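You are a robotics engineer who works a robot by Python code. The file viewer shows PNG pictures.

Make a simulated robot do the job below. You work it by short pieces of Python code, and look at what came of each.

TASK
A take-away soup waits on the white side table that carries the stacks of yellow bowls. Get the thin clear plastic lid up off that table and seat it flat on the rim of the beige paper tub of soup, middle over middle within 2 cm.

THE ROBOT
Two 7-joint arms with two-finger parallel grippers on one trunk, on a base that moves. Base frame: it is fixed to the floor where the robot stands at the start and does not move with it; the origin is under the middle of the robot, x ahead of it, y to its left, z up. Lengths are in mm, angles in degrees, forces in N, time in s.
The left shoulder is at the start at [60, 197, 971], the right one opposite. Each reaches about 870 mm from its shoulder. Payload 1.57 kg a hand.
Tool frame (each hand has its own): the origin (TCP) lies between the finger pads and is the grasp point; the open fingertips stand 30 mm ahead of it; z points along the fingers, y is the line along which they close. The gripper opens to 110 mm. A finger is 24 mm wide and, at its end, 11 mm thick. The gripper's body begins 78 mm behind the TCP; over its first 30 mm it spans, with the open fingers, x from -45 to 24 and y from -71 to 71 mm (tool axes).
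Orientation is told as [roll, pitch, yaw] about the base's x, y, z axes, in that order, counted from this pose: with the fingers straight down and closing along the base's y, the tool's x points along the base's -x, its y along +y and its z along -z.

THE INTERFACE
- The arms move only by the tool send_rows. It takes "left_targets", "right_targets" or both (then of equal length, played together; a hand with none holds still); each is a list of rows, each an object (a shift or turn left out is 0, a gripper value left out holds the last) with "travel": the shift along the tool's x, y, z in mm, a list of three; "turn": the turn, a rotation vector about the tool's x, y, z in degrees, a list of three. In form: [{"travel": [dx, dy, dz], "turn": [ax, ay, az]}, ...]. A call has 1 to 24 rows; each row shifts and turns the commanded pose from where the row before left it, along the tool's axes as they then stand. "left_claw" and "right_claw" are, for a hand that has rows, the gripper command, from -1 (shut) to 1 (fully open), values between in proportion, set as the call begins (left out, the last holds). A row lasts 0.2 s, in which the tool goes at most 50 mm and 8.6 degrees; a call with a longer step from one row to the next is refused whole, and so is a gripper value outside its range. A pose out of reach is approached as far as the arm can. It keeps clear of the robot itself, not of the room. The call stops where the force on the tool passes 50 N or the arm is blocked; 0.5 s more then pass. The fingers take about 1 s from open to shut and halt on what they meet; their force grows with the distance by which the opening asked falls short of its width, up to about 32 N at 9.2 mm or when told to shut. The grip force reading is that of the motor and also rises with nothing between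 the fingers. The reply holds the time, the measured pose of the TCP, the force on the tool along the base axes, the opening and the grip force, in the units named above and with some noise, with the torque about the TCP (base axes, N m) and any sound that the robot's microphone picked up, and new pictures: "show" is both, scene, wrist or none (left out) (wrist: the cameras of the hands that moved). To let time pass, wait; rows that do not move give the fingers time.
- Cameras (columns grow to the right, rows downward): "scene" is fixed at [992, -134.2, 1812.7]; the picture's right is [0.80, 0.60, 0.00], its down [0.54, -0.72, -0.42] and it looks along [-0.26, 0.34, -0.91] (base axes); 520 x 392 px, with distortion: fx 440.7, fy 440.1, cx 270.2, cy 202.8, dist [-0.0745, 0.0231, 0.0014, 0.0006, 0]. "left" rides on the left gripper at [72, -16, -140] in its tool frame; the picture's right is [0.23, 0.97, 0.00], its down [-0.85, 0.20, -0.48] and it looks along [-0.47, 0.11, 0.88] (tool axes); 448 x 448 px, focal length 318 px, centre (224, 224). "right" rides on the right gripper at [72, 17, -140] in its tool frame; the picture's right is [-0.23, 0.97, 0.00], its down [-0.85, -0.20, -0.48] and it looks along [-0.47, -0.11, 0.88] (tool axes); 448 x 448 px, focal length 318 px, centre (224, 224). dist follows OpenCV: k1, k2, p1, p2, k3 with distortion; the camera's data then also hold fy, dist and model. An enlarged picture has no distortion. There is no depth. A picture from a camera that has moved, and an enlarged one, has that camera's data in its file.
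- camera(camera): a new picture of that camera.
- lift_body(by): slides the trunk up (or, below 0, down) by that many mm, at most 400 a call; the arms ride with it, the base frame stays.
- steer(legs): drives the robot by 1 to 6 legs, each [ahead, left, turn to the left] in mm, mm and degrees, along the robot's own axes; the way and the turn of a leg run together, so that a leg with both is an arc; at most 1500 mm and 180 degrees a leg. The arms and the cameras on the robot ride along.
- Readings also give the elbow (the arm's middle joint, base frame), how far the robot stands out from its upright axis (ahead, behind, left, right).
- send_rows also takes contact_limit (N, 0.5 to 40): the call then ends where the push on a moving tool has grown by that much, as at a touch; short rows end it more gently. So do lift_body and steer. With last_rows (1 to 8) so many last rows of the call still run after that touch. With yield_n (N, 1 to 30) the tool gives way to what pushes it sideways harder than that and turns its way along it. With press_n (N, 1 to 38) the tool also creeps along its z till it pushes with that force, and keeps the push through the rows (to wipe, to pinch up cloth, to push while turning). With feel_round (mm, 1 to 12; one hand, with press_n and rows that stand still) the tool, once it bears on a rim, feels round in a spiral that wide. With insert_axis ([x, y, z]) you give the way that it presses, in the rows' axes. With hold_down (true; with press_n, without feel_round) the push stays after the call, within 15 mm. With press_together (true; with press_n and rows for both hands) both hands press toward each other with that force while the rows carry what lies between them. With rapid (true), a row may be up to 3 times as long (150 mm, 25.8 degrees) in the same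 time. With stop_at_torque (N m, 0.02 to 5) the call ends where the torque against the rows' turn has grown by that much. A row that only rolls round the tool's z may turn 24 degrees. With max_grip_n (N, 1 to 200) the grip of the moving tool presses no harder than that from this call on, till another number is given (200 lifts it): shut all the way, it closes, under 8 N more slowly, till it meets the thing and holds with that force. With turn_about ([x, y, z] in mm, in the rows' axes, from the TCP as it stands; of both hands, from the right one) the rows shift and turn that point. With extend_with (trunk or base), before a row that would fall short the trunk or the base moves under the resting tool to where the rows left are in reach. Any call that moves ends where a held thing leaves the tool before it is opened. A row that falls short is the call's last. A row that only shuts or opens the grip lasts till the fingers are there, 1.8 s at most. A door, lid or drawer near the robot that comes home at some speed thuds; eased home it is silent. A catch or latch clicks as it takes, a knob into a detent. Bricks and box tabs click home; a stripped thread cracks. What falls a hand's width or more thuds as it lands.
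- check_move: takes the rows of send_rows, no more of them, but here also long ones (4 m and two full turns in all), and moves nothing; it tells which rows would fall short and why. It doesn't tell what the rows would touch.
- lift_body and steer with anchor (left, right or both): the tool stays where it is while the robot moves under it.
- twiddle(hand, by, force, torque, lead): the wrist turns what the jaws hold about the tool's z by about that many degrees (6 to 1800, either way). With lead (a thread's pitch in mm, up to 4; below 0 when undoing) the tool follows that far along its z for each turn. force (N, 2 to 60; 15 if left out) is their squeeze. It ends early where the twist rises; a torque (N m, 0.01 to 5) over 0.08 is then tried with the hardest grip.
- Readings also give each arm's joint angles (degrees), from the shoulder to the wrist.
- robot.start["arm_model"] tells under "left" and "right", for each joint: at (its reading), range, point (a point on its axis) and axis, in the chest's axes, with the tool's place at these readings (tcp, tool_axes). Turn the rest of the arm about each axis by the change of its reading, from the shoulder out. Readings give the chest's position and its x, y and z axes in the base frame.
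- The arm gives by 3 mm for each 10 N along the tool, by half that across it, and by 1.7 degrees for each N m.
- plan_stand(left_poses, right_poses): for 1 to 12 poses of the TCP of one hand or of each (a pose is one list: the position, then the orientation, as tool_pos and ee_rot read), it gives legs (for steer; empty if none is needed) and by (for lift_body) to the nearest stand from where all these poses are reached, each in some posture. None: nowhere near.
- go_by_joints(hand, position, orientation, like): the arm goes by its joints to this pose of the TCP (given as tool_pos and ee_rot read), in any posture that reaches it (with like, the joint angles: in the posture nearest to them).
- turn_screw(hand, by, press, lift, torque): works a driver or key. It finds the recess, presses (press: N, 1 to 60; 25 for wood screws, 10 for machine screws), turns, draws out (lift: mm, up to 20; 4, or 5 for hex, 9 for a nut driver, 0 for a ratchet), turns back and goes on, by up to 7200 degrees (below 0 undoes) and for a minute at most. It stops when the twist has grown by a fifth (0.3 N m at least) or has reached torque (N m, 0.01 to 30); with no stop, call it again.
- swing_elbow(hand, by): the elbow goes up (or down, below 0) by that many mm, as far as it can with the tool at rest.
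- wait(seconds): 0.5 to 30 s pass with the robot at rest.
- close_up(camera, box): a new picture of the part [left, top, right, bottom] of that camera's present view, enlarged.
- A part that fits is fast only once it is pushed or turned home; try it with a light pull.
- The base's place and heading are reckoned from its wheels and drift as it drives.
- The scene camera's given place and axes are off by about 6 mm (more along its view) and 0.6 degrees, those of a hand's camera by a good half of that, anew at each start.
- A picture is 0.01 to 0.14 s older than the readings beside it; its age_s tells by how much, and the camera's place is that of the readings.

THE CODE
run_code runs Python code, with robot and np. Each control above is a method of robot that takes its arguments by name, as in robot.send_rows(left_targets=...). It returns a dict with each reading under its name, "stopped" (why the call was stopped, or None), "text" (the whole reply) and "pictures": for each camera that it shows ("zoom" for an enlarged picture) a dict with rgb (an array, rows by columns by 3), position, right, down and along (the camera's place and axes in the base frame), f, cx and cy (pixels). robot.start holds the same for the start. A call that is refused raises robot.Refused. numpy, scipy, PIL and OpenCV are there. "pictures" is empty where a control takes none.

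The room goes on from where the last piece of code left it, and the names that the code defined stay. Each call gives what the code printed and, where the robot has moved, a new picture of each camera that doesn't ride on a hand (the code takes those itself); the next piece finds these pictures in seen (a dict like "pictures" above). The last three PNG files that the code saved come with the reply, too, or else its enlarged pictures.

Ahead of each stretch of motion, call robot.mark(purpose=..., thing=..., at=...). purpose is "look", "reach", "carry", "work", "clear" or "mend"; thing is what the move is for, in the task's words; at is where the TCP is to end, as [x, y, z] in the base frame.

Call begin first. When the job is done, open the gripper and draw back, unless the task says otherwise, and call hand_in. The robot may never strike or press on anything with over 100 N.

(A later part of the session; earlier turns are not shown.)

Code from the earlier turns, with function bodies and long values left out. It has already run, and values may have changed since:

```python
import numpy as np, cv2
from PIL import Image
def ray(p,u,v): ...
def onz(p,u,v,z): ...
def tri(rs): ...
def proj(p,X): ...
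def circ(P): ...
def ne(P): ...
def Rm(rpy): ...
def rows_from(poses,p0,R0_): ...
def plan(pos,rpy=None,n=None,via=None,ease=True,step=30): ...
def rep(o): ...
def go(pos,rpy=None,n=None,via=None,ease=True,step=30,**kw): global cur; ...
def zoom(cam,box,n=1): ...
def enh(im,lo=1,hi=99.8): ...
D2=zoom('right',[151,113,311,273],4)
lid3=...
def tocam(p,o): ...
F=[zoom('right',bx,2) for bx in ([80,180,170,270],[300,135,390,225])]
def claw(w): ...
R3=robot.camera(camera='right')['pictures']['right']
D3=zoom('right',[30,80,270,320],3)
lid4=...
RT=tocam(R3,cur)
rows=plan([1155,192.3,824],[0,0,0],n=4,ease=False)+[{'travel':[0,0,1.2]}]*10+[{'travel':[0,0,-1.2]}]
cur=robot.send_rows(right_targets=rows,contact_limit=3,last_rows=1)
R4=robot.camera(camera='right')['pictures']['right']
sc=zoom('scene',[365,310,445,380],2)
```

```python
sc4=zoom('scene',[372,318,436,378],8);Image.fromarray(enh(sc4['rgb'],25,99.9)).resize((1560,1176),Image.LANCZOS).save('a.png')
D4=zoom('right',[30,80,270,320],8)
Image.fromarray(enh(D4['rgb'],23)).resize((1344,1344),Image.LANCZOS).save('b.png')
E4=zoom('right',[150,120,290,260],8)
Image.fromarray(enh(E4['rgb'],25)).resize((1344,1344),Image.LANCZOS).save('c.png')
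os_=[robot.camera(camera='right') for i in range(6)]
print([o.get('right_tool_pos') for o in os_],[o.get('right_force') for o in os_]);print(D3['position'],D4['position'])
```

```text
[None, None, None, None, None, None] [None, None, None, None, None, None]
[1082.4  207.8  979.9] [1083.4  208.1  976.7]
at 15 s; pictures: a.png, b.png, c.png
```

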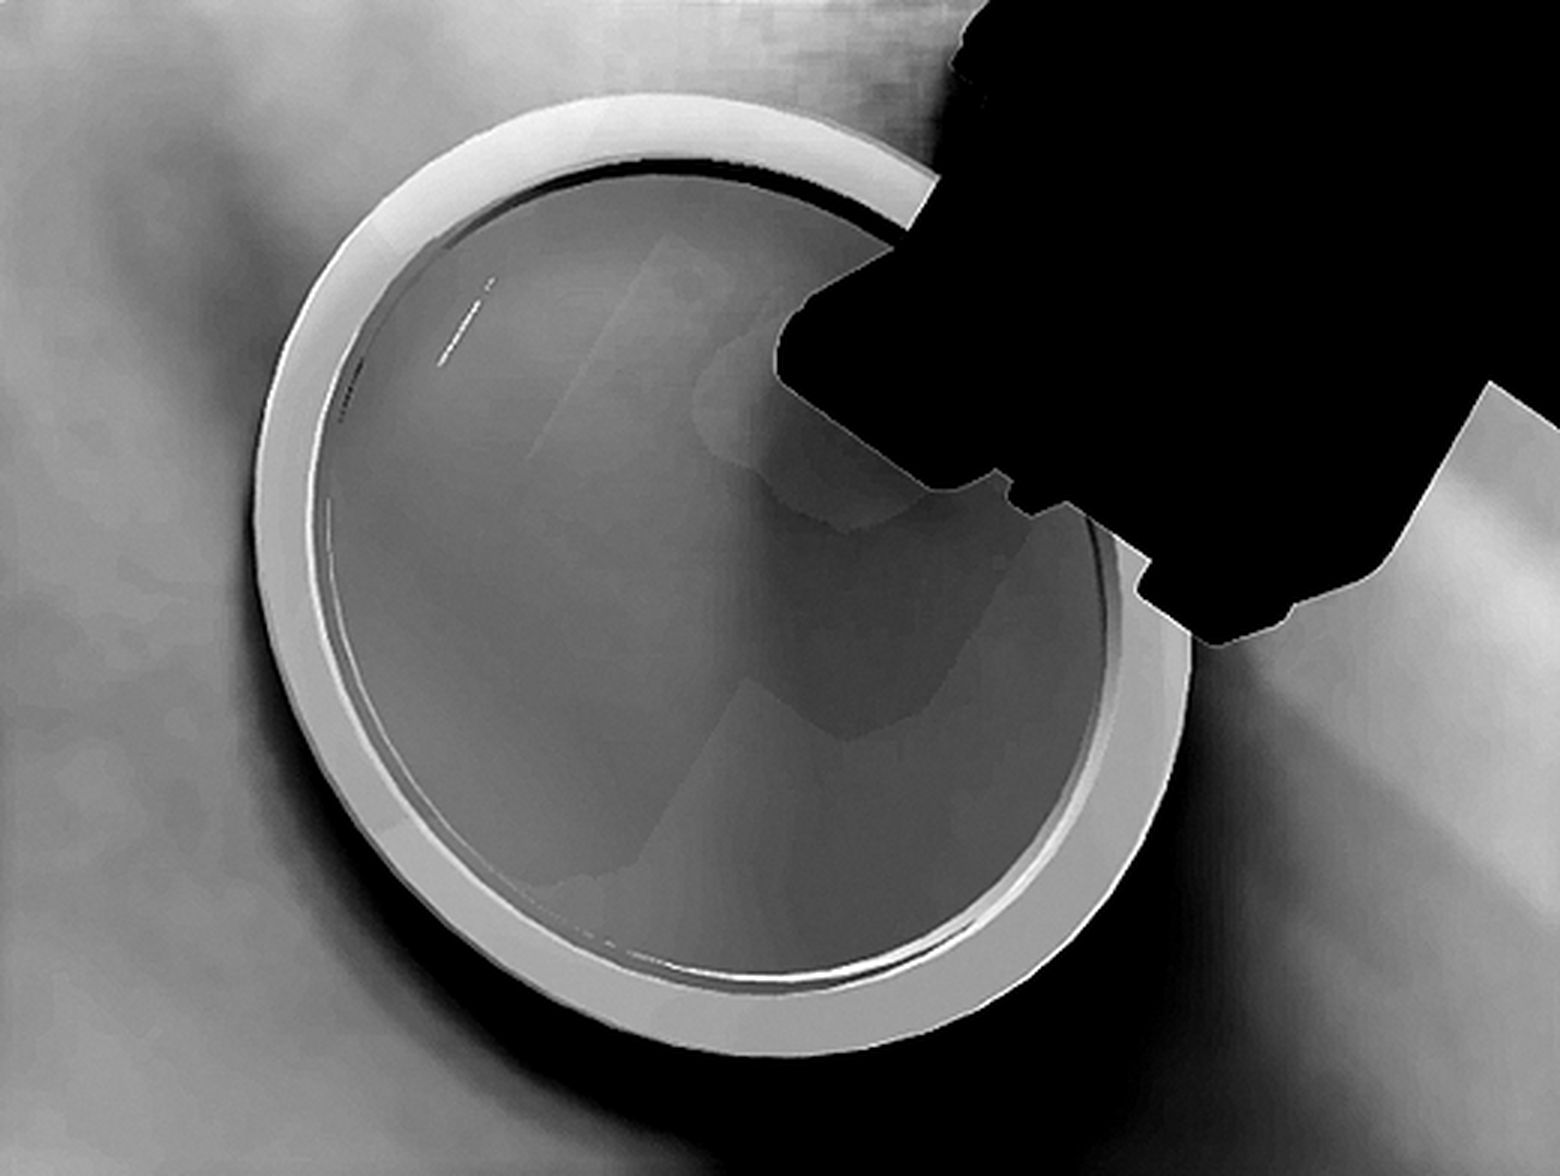

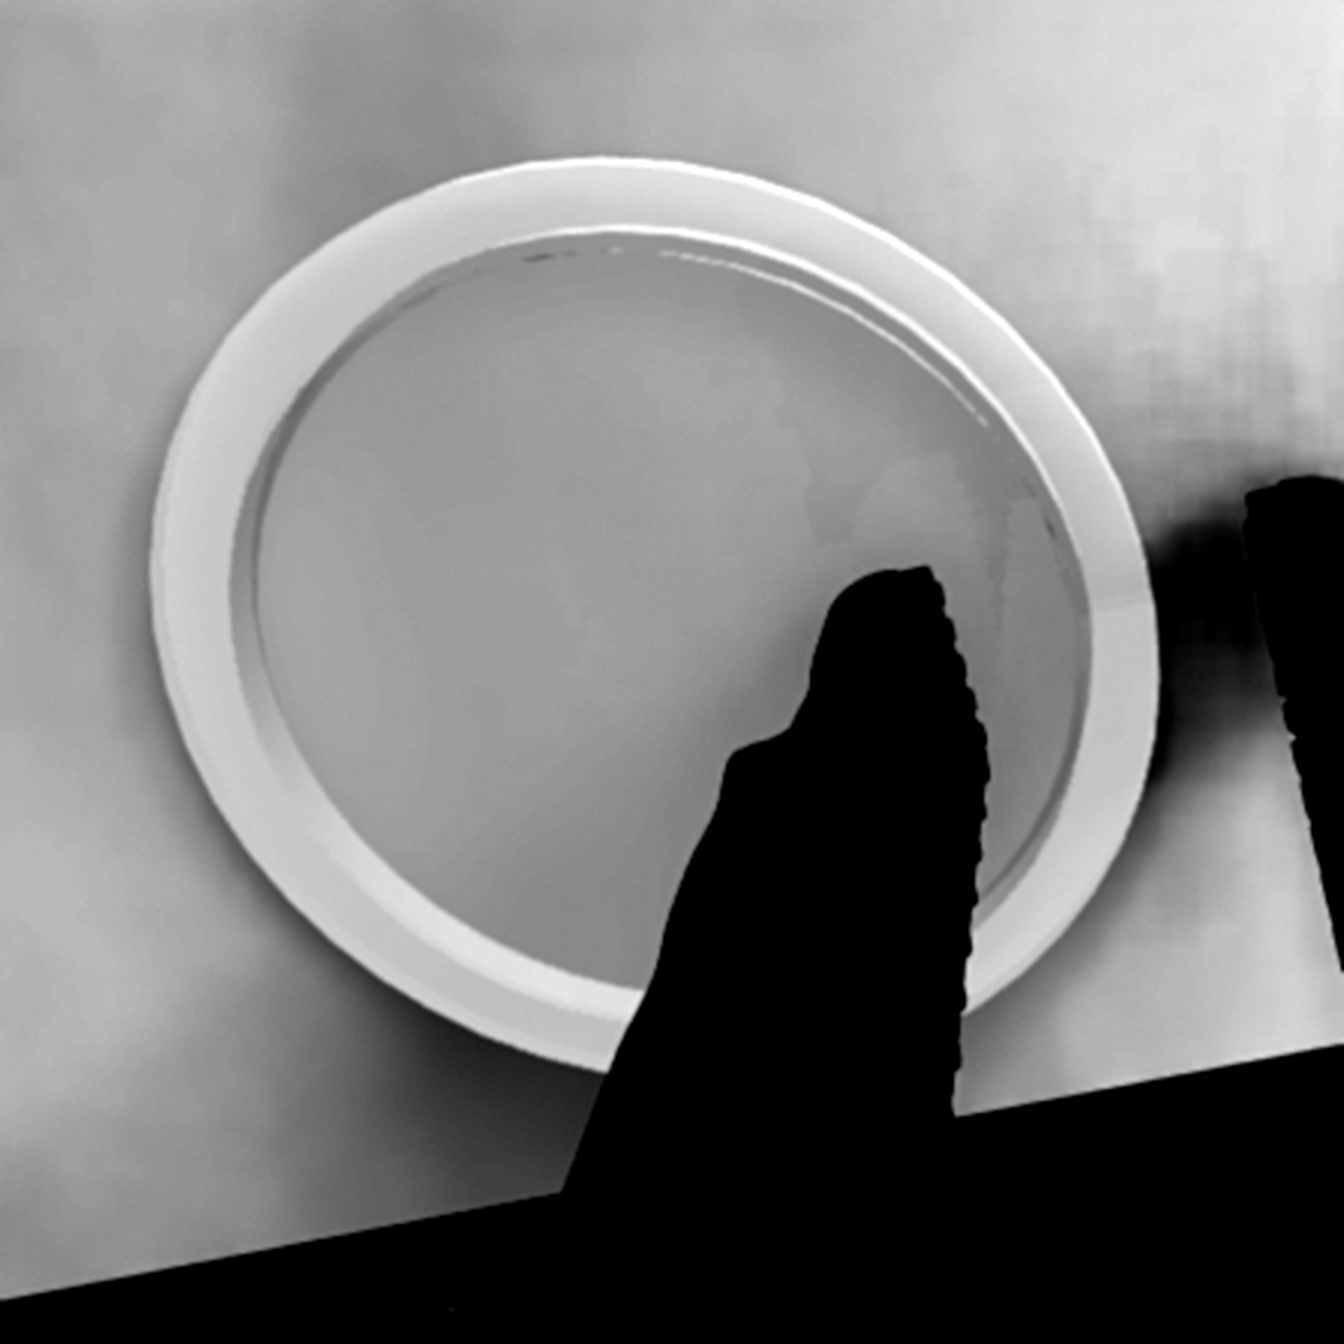

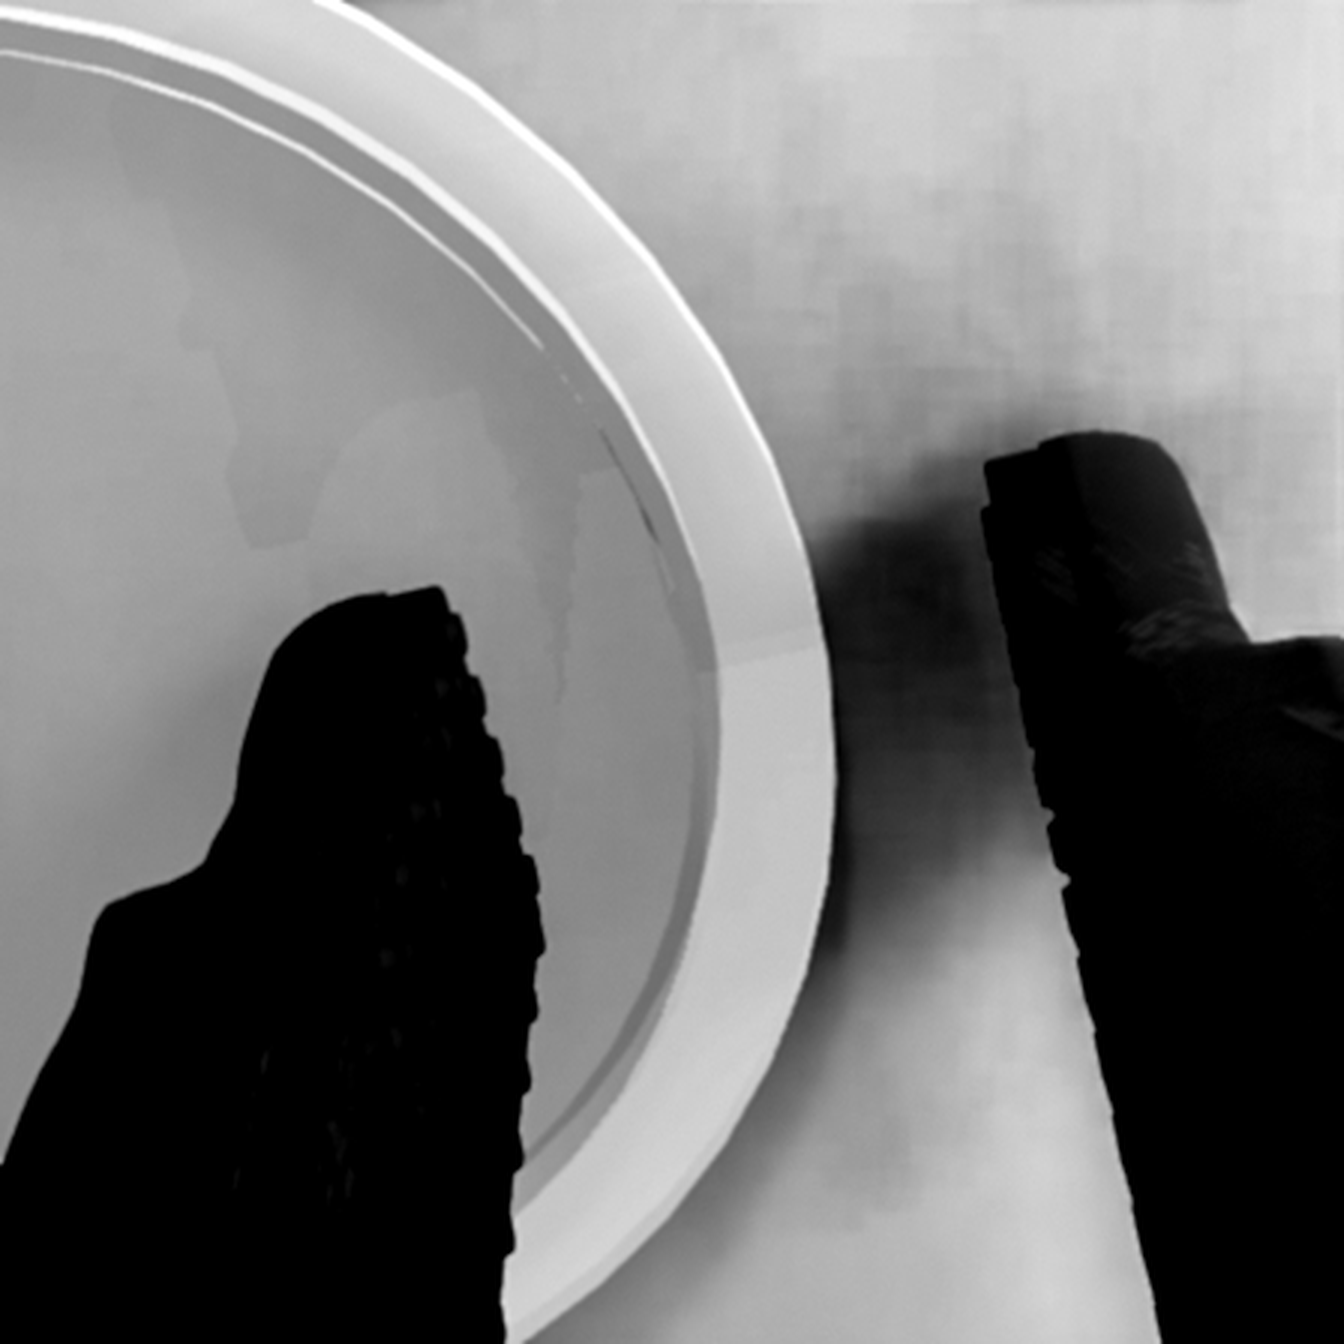

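```python
def cam_local(p,ref):
    # express picture p in a frame of the hand camera aligned to nominal tool axes
    q=dict(p);q['position']=np.zeros(3)
    for k in('right','down','along'):q[k]=RT[k]
    return q
print({k:RT[k] for k in ('position','right','down','along')})
f0,f1,e4,d4,d3,d2=[cam_local(p,0) for p in (F[0],F[1],E4,D4,D3,D2)]
A=onz(f0,531/2,154/2,170);B=onz(f1,(1107-896)/2,174/2,170);A2=onz(e4,441/3,586/3,170);B2=onz(e4,984/3,462/3,170)
print(A,B,A2,B2, onz(f0,664/2,482/2,170), onz(e4,540/3,950/3,170))
dd=170*78.2/((B-A)[1]-(B2-A2)[1]);print('tip depth',dd)
def edgefit(p,init,scale=3,w=5):
    g=cv2.GaussianBlur(p['rgb'].mean(2).astype(np.float32),(0,0),0.7)
    from scipy.ndimage import map_coordinates
    P=np.array(init,float)/scale;c=P.mean(0);out=[]
    for q in P:
        d=(q-c)/np.linalg.norm(q-c);t=np.arange(-w,w,.1)
        v=map_coordinates(g,[q[1]+t*d[1]-.5,q[0]+t*d[0]-.5],order=3);out.append(q+d*t[np.argmin(np.gradient(v))])
    return out
lid5=[(610,155),(450,182),(320,250),(225,345),(168,460),(149,570),(175,720),(255,870),(390,985),(520,1050),(600,1071),(975,1008),(1080,912),(1140,805),(1160,680),(1128,500),(1060,382),(960,278),(835,203),(730,169)]
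for nm,d,pts,pp in (('2',d2,lid3,D2),('3',d3,lid4,D3),('4',d4,lid5,D4)):
    e=edgefit(d,pts,w=2);print(nm,pp['position'],circ([onz(d,u,v,1700) for u,v in e])[:2])
sl=[(660,93),(500,127),(380,205),(290,335),(254,510),(280,690),(370,855),(500,975),(650,1040),(780,1057),(940,1026),(1075,938),(1165,795),(1191,660),(800,112),(920,168)]
for z in (790,797,805):
    print(z,circ([onz(sc4,u/3,v/3,z) for u,v in sl])[:2],circ([onz(D4,u/3,v/3,z) for u,v in lid5])[:2])
print('finger back',[onz(sc4,u/3,v/3,811).round(1) for u,v in [(780,380),(930,488),(776,355),(950,62)]])
print('body',[onz(sc4,u/3,v/3,837.3+78).round(1) for u,v in [(1137,595),(1212,646),(908,230),(938,180)]])
```

```text
{'position': array([  72.15436397,   16.42103961, -139.28875482]), 'right': array([-0.22580115,  0.97410948,  0.00120054]), 'down': array([-0.85440619, -0.19746917, -0.48049029]), 'along': array([-0.46786367, -0.10949241,  0.87695698])}
[-60.45977027 -68.22548114 170.        ] [-59.51677242  40.04697622 170.        ] [-60.07121183 -30.45238661 170.        ] [-59.80403282   2.17563433 170.        ] [-83.02998102 -68.12680056 170.        ] [-84.90581978 -30.87668028 170.        ]
tip depth 175.74326190178343
2 [1053.1  161.6 1025. ] (array([-759. , -132.4]), np.float64(823.7))
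3 [1082.4  207.8  979.9] (array([-662.6, -602.1]), np.float64(1028.2))
4 [1083.4  208.1  976.7] (array([-663. , -610.2]), np.float64(1043.3))
790 (array([1153.9,  139.6]), np.float64(109.3)) (array([1155.5,  142.4]), np.float64(114.3))
797 (array([1152.8,  137.7]), np.float64(108.6)) (array([1152.8,  144.8]), np.float64(110.0))
805 (array([1151.5,  135.5]), np.float64(107.7)) (array([1149.7,  147.7]), np.float64(105.1))
finger back [array([1145.9,  156.3,  811. ]), array([1165.8,  156.2,  811. ]), array([1144.1,  158.5,  811. ]), array([1143.9,  200.3,  811. ])]
body [array([1170. ,  129.4,  915.3]), array([1178.6,  129.6,  915.3]), array([1133. ,  147.5,  915.3]), array([1133. ,  153.9,  915.3])]
at 15 s; pictures: none, as the robot has not moved
```

```python
cur=robot.send_rows(right_targets=[{'travel':[0,0,1.2]}]*16,contact_limit=4);rep(cur)
print([x for x in cur['text'].split('\n') if 'touch' in x or 'stop' in x])
E5=zoom('right',[150,120,290,260],8);print(E5['position'])
Image.fromarray(enh(E5['rgb'],25)).resize((1344,1344),Image.LANCZOS).save('c.png')
D5=zoom('right',[30,80,270,320],8)
Image.fromarray(enh(D5['rgb'],23)).resize((1344,1344),Image.LANCZOS).save('b.png')
```

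```text
{'stopped': "stopped in row 4 (right hand): the force on the tool changed by as much as was asked; the commanded pose now lies on the row's line, as far along as the tool got", 't': 16.1, 'right_tool_pos': [1155.2, 192.2, 839.1], 'right_ee_rot': [0.4, 0.0, -0.2], 'right_force': [0.4, -0.1, 1.1], 'right_ft_torque': [-0.04, -0.03, 0.0], 'right_gripper_width': 32.2, 'right_grip_force': 0.1, 'right_joint angles': [6.9, 51.4, -3.6, 55.3, 3.2, 73.2, 4.6], 'chest position': [480.4, 307.6, 970.3]} []
['stops so far: 1', "stopped in row 4 (right hand): the force on the tool changed by as much as was asked; the commanded pose now lies on the row's line, as far along as the tool got"]
[1083.7  207.3  977.6]
at 16 s; pictures: scene, c.png, b.png
```

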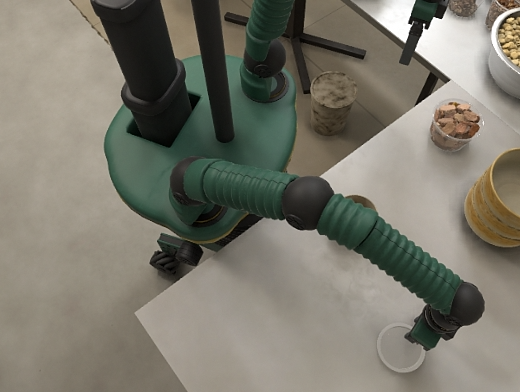

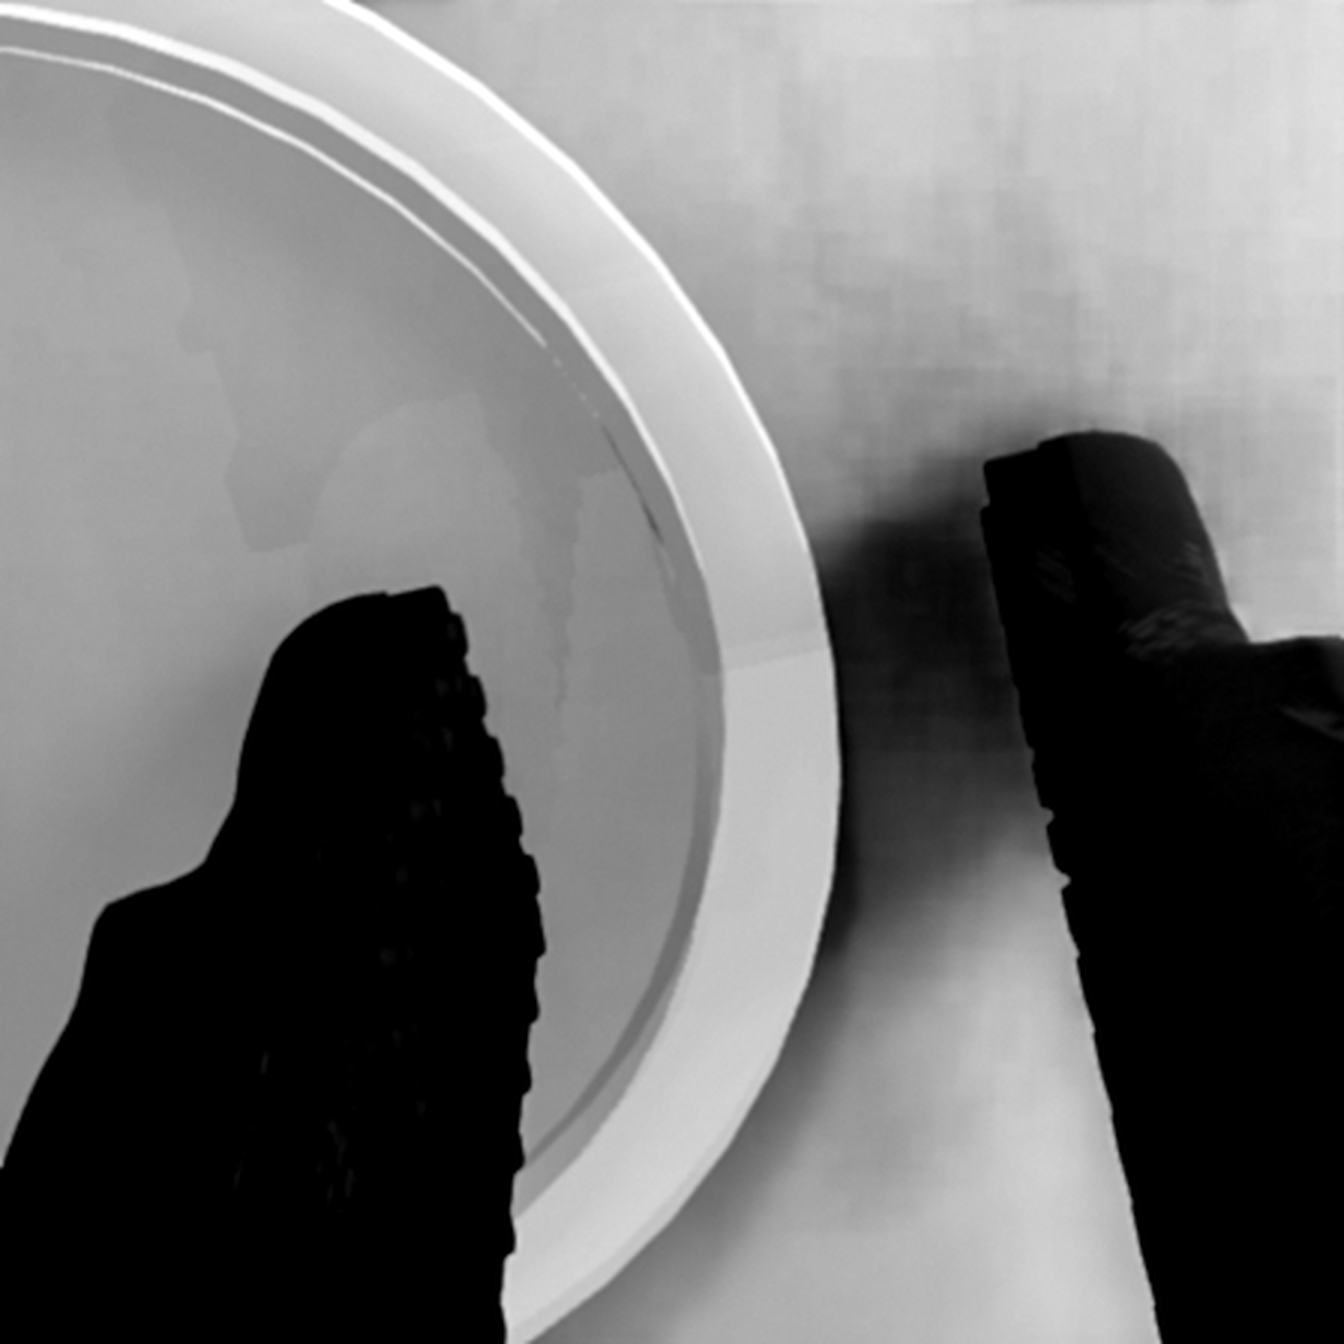

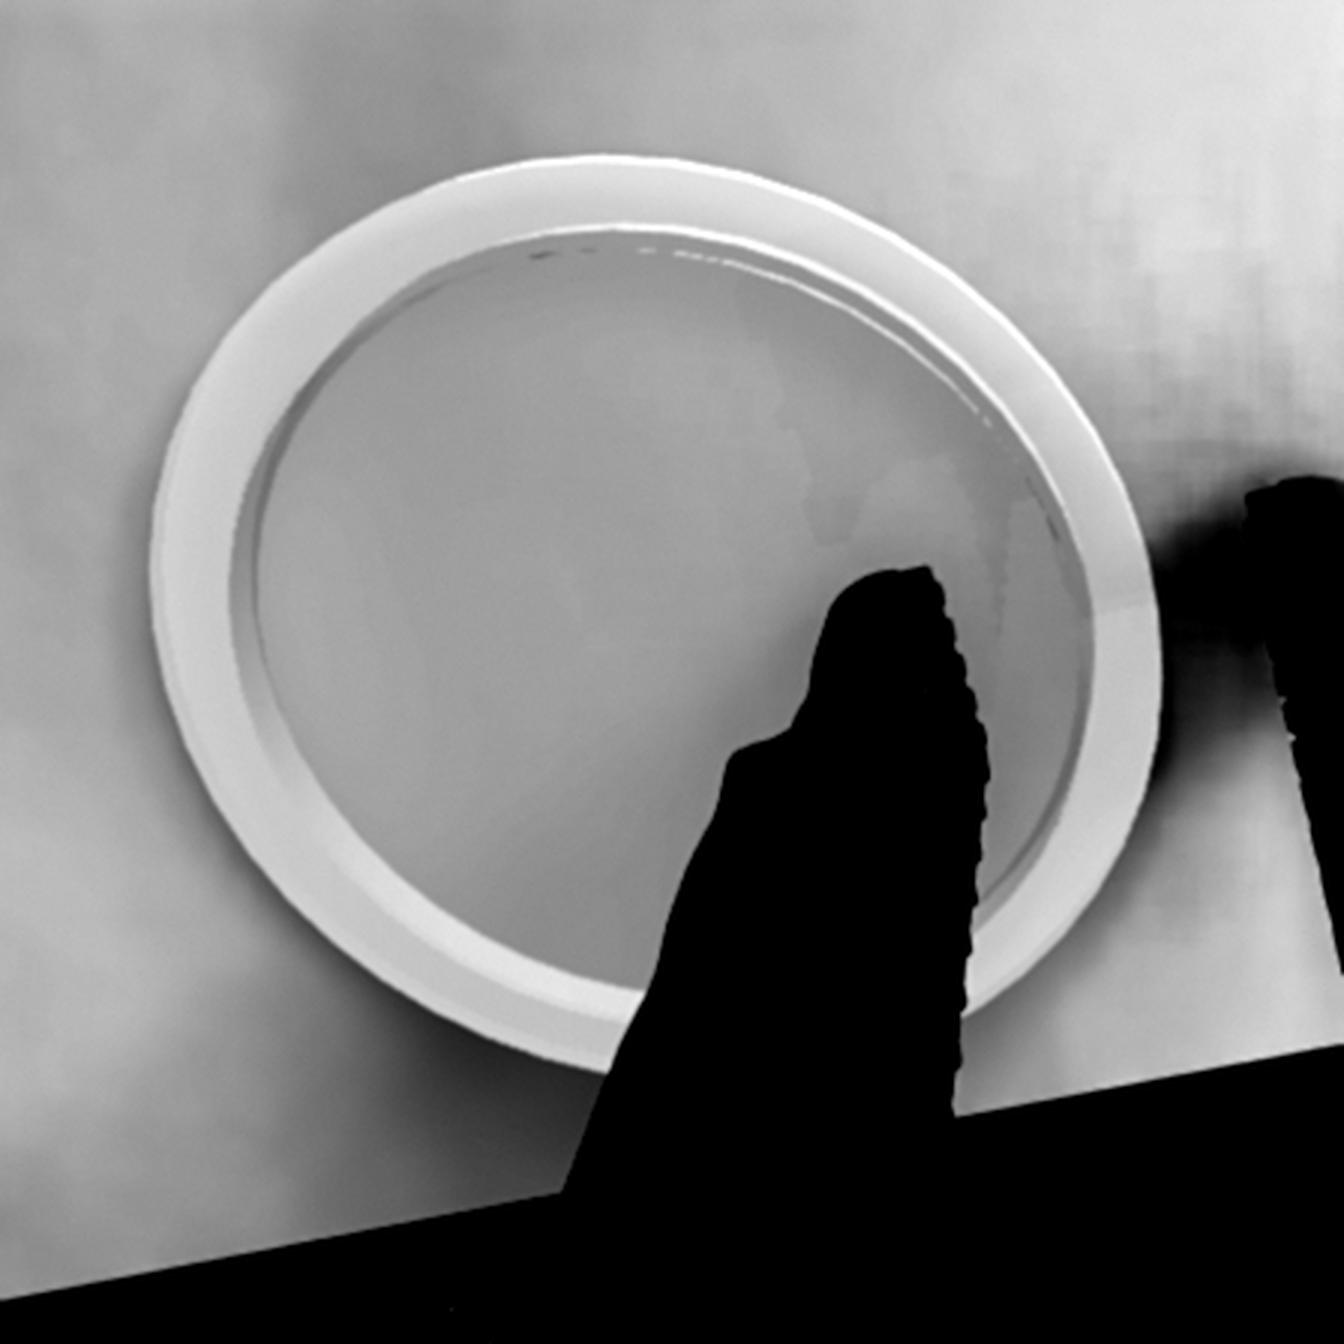

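```python
robot.mark(purpose='mend',thing='thin clear plastic lid',at=[1174,143,842])
p=np.array(cur['right_tool_pos'])
print(robot.check_move(right_targets=plan([1175,143,832],[0,0,0]))['text'])
Ra=Rm(cur['right_ee_rot']);Rb=Rm([0,0,0])
way=[[0,0,5],[2,-5,8],[6,-15,9],[11,-27,8],[15,-38,6.5],[18,-45.5,4.5],[19,-48.6,3]]
cur=robot.send_rows(right_targets=rows_from([(p+np.array(w),Rb if i>1 else Ra) for i,w in enumerate(way)],p,Ra),right_claw=1);rep(cur)
D6=zoom('right',[90,30,360,300],4);print(D6['position'])
Image.fromarray(enh(D6['rgb'],3)).resize((1344,1344),Image.LANCZOS).save('b.png')
```

```text
every row is in reach
{'stopped': None, 't': 17.9, 'right_tool_pos': [1173.6, 142.6, 841.2], 'right_ee_rot': [-0.2, 0.0, -0.2], 'right_force': [0.0, -0.2, 0.3], 'right_ft_torque': [0.01, 0.0, -0.04], 'right_gripper_width': 109.9, 'right_grip_force': 0.0, 'right_joint angles': [11.7, 55.7, -3.9, 46.6, 3.2, 77.6, 0.1], 'chest position': [480.7, 307.3, 970.3]} []
[1103.2  159.7  980.4]
at 18 s; pictures: scene, b.png
```

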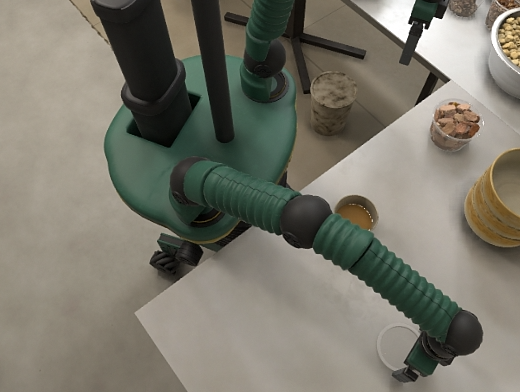

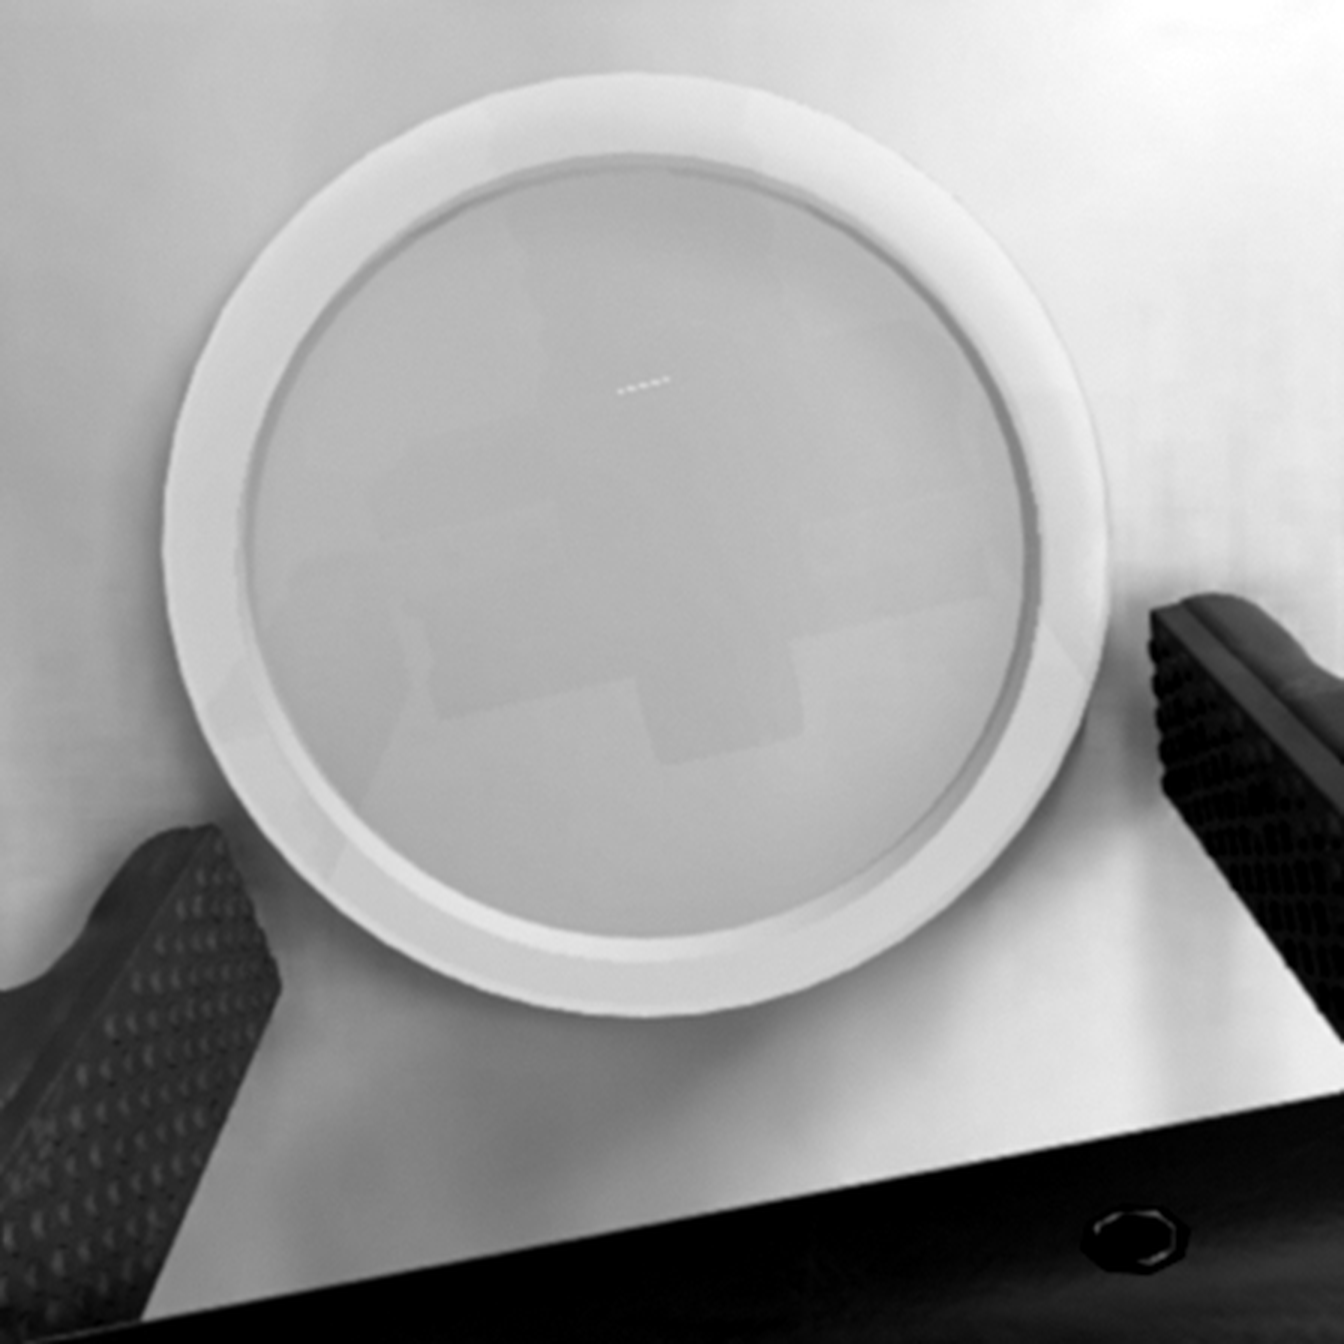

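```python
lid6=[(635,71),(490,97),(360,175),(250,290),(185,420),(162,550),(185,700),(255,830),(380,945),(520,1002),(650,1017),(810,985),(950,900),(1055,775),(1105,630),(1105,490),(1060,350),(980,230),(870,135),(755,88)]
def circ2(P):
    P=np.array(P)[:,:2];A=np.c_[2*P,np.ones(len(P))];s=np.linalg.lstsq(A,(P**2).sum(1),rcond=None)[0]
    R=np.sqrt(s[2]+s[0]**2+s[1]**2);return s[:2].round(2),round(2*R,2),round(np.std(np.linalg.norm(P-s[:2],axis=1)),2)
d6=cam_local(D6,0);e=edgefit(d6,lid6,w=2)
print('pads',A*dd/170,B*dd/170,(A+B)/2*dd/170)
for h in (2.5,3.5,5):
    P=np.array([onz(d6,u,v,dd+h) for u,v in e]);print(h,circ2(P),P[:,1].min(),P[:,1].max())
print(circ(P))
```

```text
pads [-62.50233671 -70.53040353 175.7432619 ] [-61.52748072  41.399919   175.7432619 ] [-62.01490872 -14.56524227 175.7432619 ]
2.5 (array([-49.64, -15.13]), np.float64(107.14), np.float64(0.22)) -68.62804697685291 38.00722461919317
3.5 (array([-49.92, -15.21]), np.float64(107.74), np.float64(0.22)) -69.01307161253686 38.22045694121012
5 (array([-50.33, -15.34]), np.float64(108.64), np.float64(0.22)) -69.59060856606278 38.54030542423555
(array([-50.3, -15.3]), np.float64(108.6), array([ 0.3,  0.2, -0.4, -0.4,  0.1,  0.2, -0. ,  0.1,  0. , -0.2, -0. ,
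        0. ,  0.1,  0.2,  0.2, -0.4, -0.3, -0.1,  0.1,  0.2]))
at 18 s; pictures: none, as the robot has not moved
```

```python
robot.mark(purpose='reach',thing='thin clear plastic lid',at=[1150,142,833.5])
rows=[{'travel':t} for t in ([0,-.65,2.5],[0.5,0,3],[2,0,2.2],[4.5,0,0],[5,0,0],[5,0,0],[4.5,0,0],[2.5,0,0])]
cur=robot.send_rows(right_targets=rows,contact_limit=4);rep(cur)
D7=zoom('right',[90,50,360,320],4);print(D7['position'])
Image.fromarray(enh(D7['rgb'],3)).resize((1344,1344),Image.LANCZOS).save('b.png')
sc=zoom('scene',[365,315,445,385],2);Image.fromarray(sc['rgb'].astype(np.uint8)).resize((1040,784),Image.LANCZOS).save('a.png')
```

```text
{'stopped': None, 't': 19.9, 'right_tool_pos': [1151.3, 141.7, 833.2], 'right_ee_rot': [-0.2, -0.1, -0.2], 'right_force': [0.1, 0.0, 0.6], 'right_ft_torque': [-0.03, 0.0, -0.01], 'right_gripper_width': 109.9, 'right_grip_force': 0.0, 'right_joint angles': [11.3, 49.5, -4.0, 59.6, 3.1, 70.7, -0.3], 'chest position': [480.6, 307.3, 970.3]} []
[1079.9  160.1  972.4]
at 20 s; pictures: scene, b.png, a.png
```

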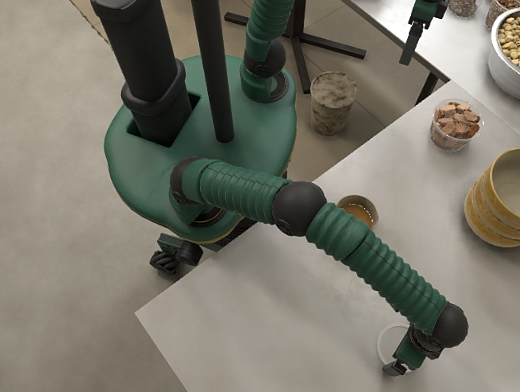

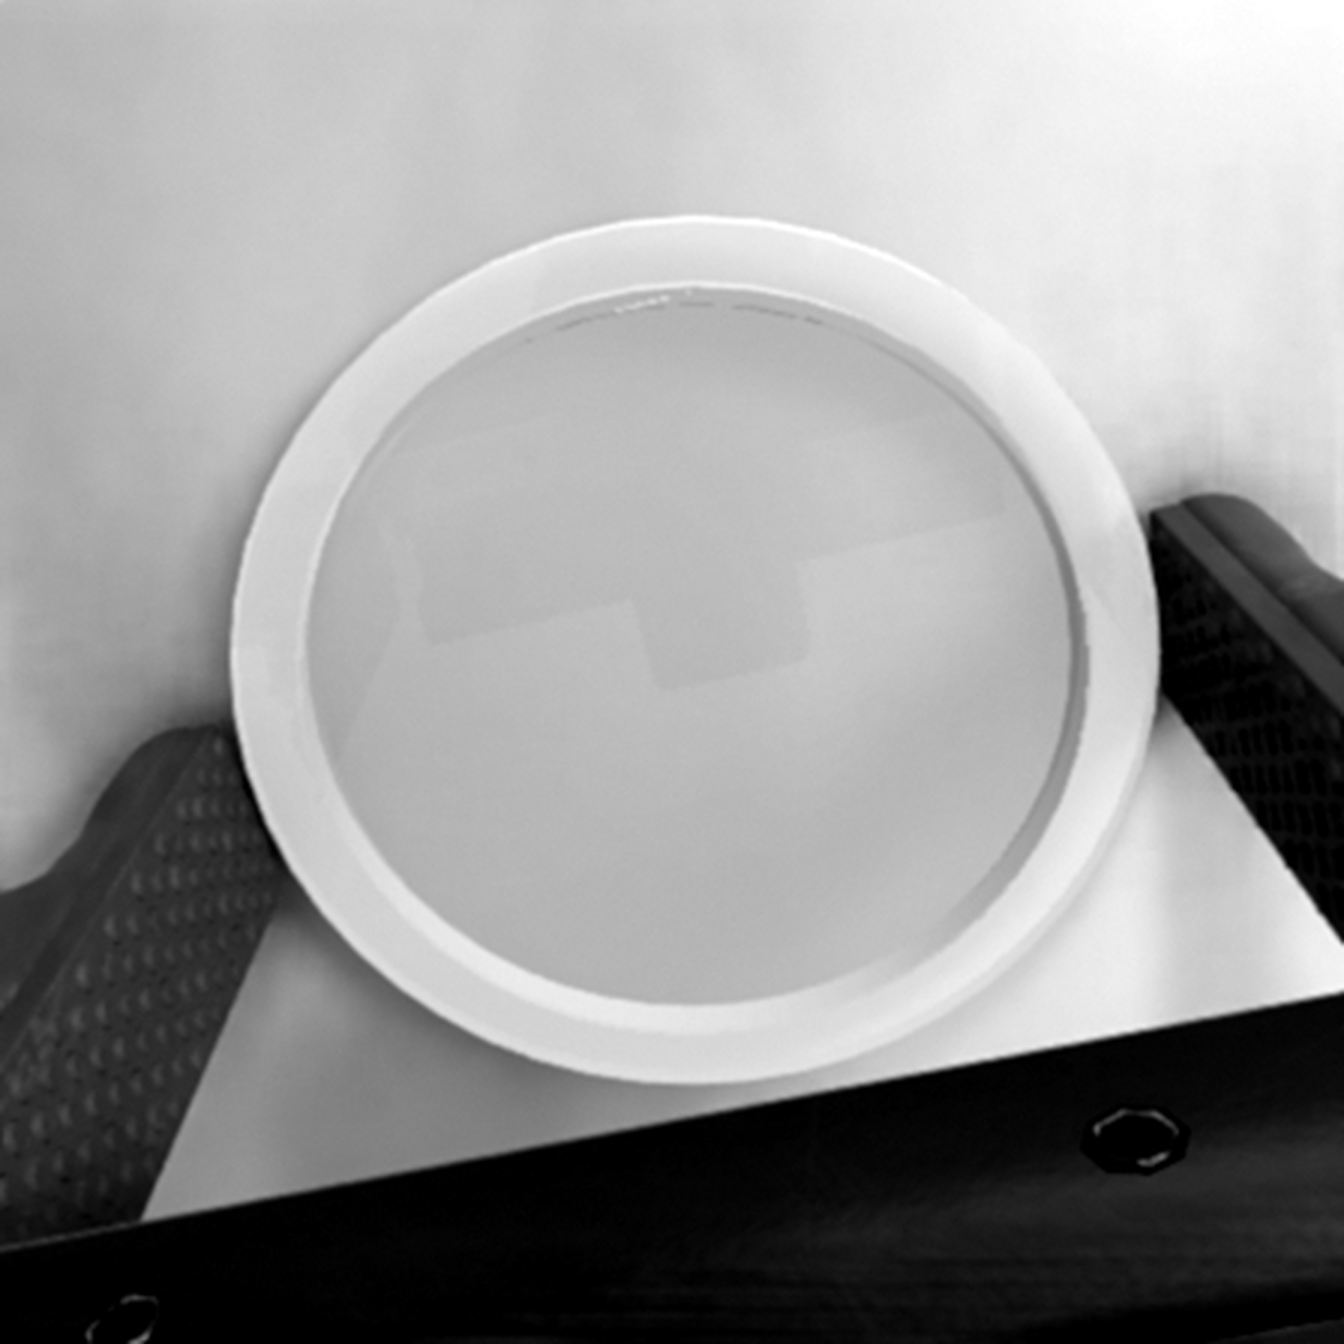

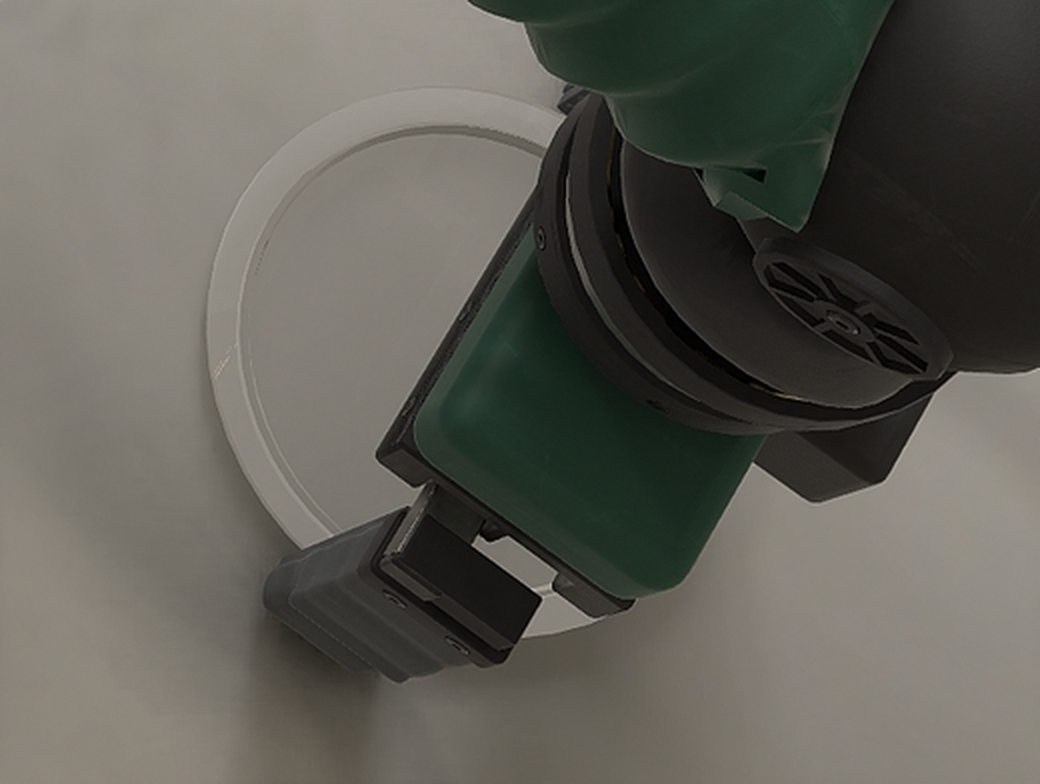

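```python
cur=robot.send_rows(right_targets=[{'travel':[0,0,0]}],right_claw=-1,max_grip_n=10);rep(cur)
D8=zoom('right',[90,50,360,320],4);print(D8['position'])
Image.fromarray(enh(D8['rgb'],3)).resize((1344,1344),Image.LANCZOS).save('b.png')
lid7=[(700,214),(550,237),(420,305),(310,415),(250,540),(231,660),(252,800),(330,925),(450,1023),(570,1070),(700,1084),(850,1057),(1000,975),(1100,860),(1150,740),(1158,610),(1120,475),(1040,360),(935,278),(820,230)]
for D in (D7,D8):
    d=cam_local(D,0);print(circ2([onz(d,u,v,dd-4.5) for u,v in np.array(lid7)/3]))
```

```text
{'stopped': None, 't': 20.7, 'right_tool_pos': [1151.0, 141.7, 832.7], 'right_ee_rot': [-0.1, 0.0, 0.2], 'right_force': [1.6, 0.1, 0.1], 'right_mean force': [0.37, -0.03, -0.13], 'right_ft_torque': [-0.01, 0.0, 0.01], 'right_gripper_width': 106.2, 'right_grip_force': 8.4, 'right_joint angles': [11.3, 49.6, -3.9, 59.5, 3.0, 70.8, -0.6], 'chest position': [480.6, 307.3, 970.3]} []
[1077.9  158.4  971.6]
(array([-71.98, -13.67]), np.float64(107.66), np.float64(0.22))
(array([-71.98, -13.67]), np.float64(107.66), np.float64(0.22))
at 21 s; pictures: scene, b.png
```

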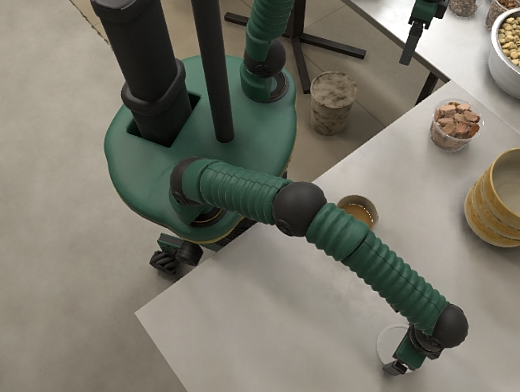

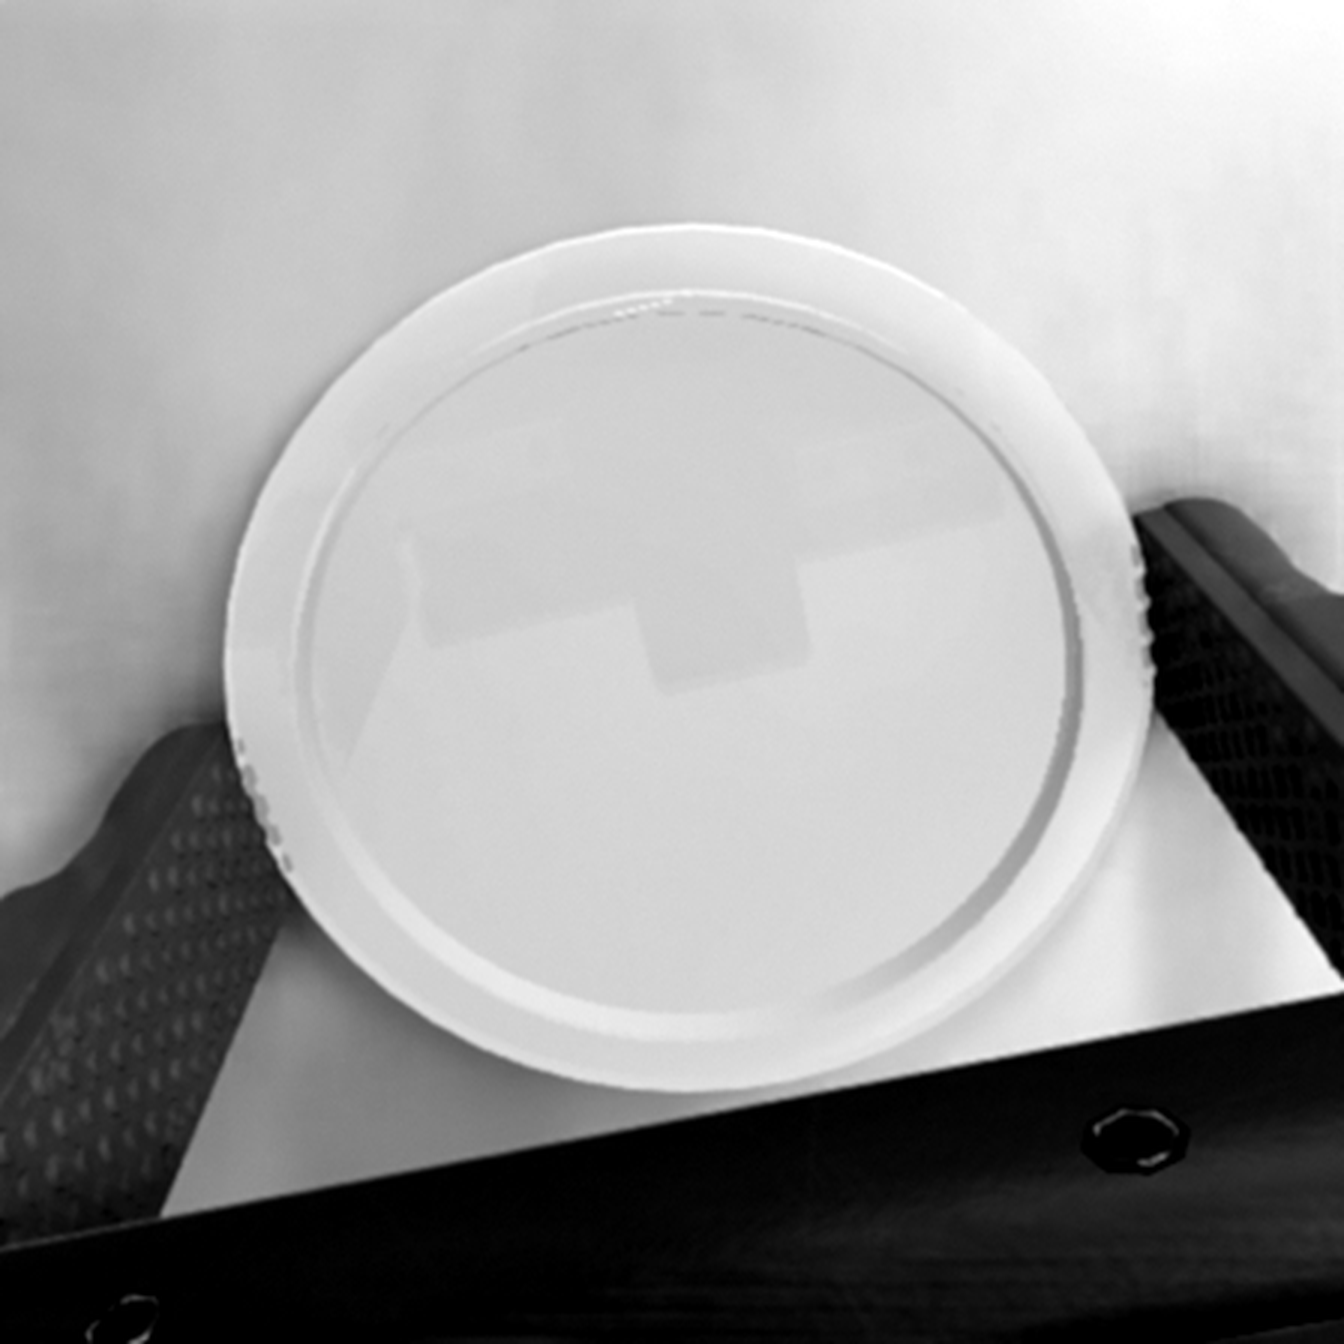

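```python
robot.mark(purpose='carry',thing='thin clear plastic lid',at=[903,323,906])
go([935,308,938],[0,0,0],n=18,via=[[1151,142,950],[1030,245,965]])
D9=zoom('right',[60,0,380,320],4);print(D9['position']);o9=cur
Image.fromarray(np.clip(D9['rgb']*1.3,0,255).astype(np.uint8)).resize((1344,1344),Image.LANCZOS).save('b.png')
sc9=zoom('scene',[320,170,420,250],2);Image.fromarray(sc9['rgb'].astype(np.uint8)).resize((1040,784),Image.LANCZOS).save('a.png')
```

```text
{'stopped': None, 't': 25.5, 'right_tool_pos': [934.1, 309.1, 936.5], 'right_ee_rot': [-0.4, 0.0, -0.3], 'right_force': [1.1, -0.8, -0.2], 'right_ft_torque': [0.01, 0.02, -0.02], 'right_gripper_width': 105.9, 'right_grip_force': 8.8, 'right_joint angles': [-11.3, 10.7, 1.6, 102.3, -0.6, 67.0, 27.9], 'chest position': [478.2, 307.3, 969.6]} []
[ 862.1  327.  1077. ]
at 26 s; pictures: scene, b.png, a.png
```

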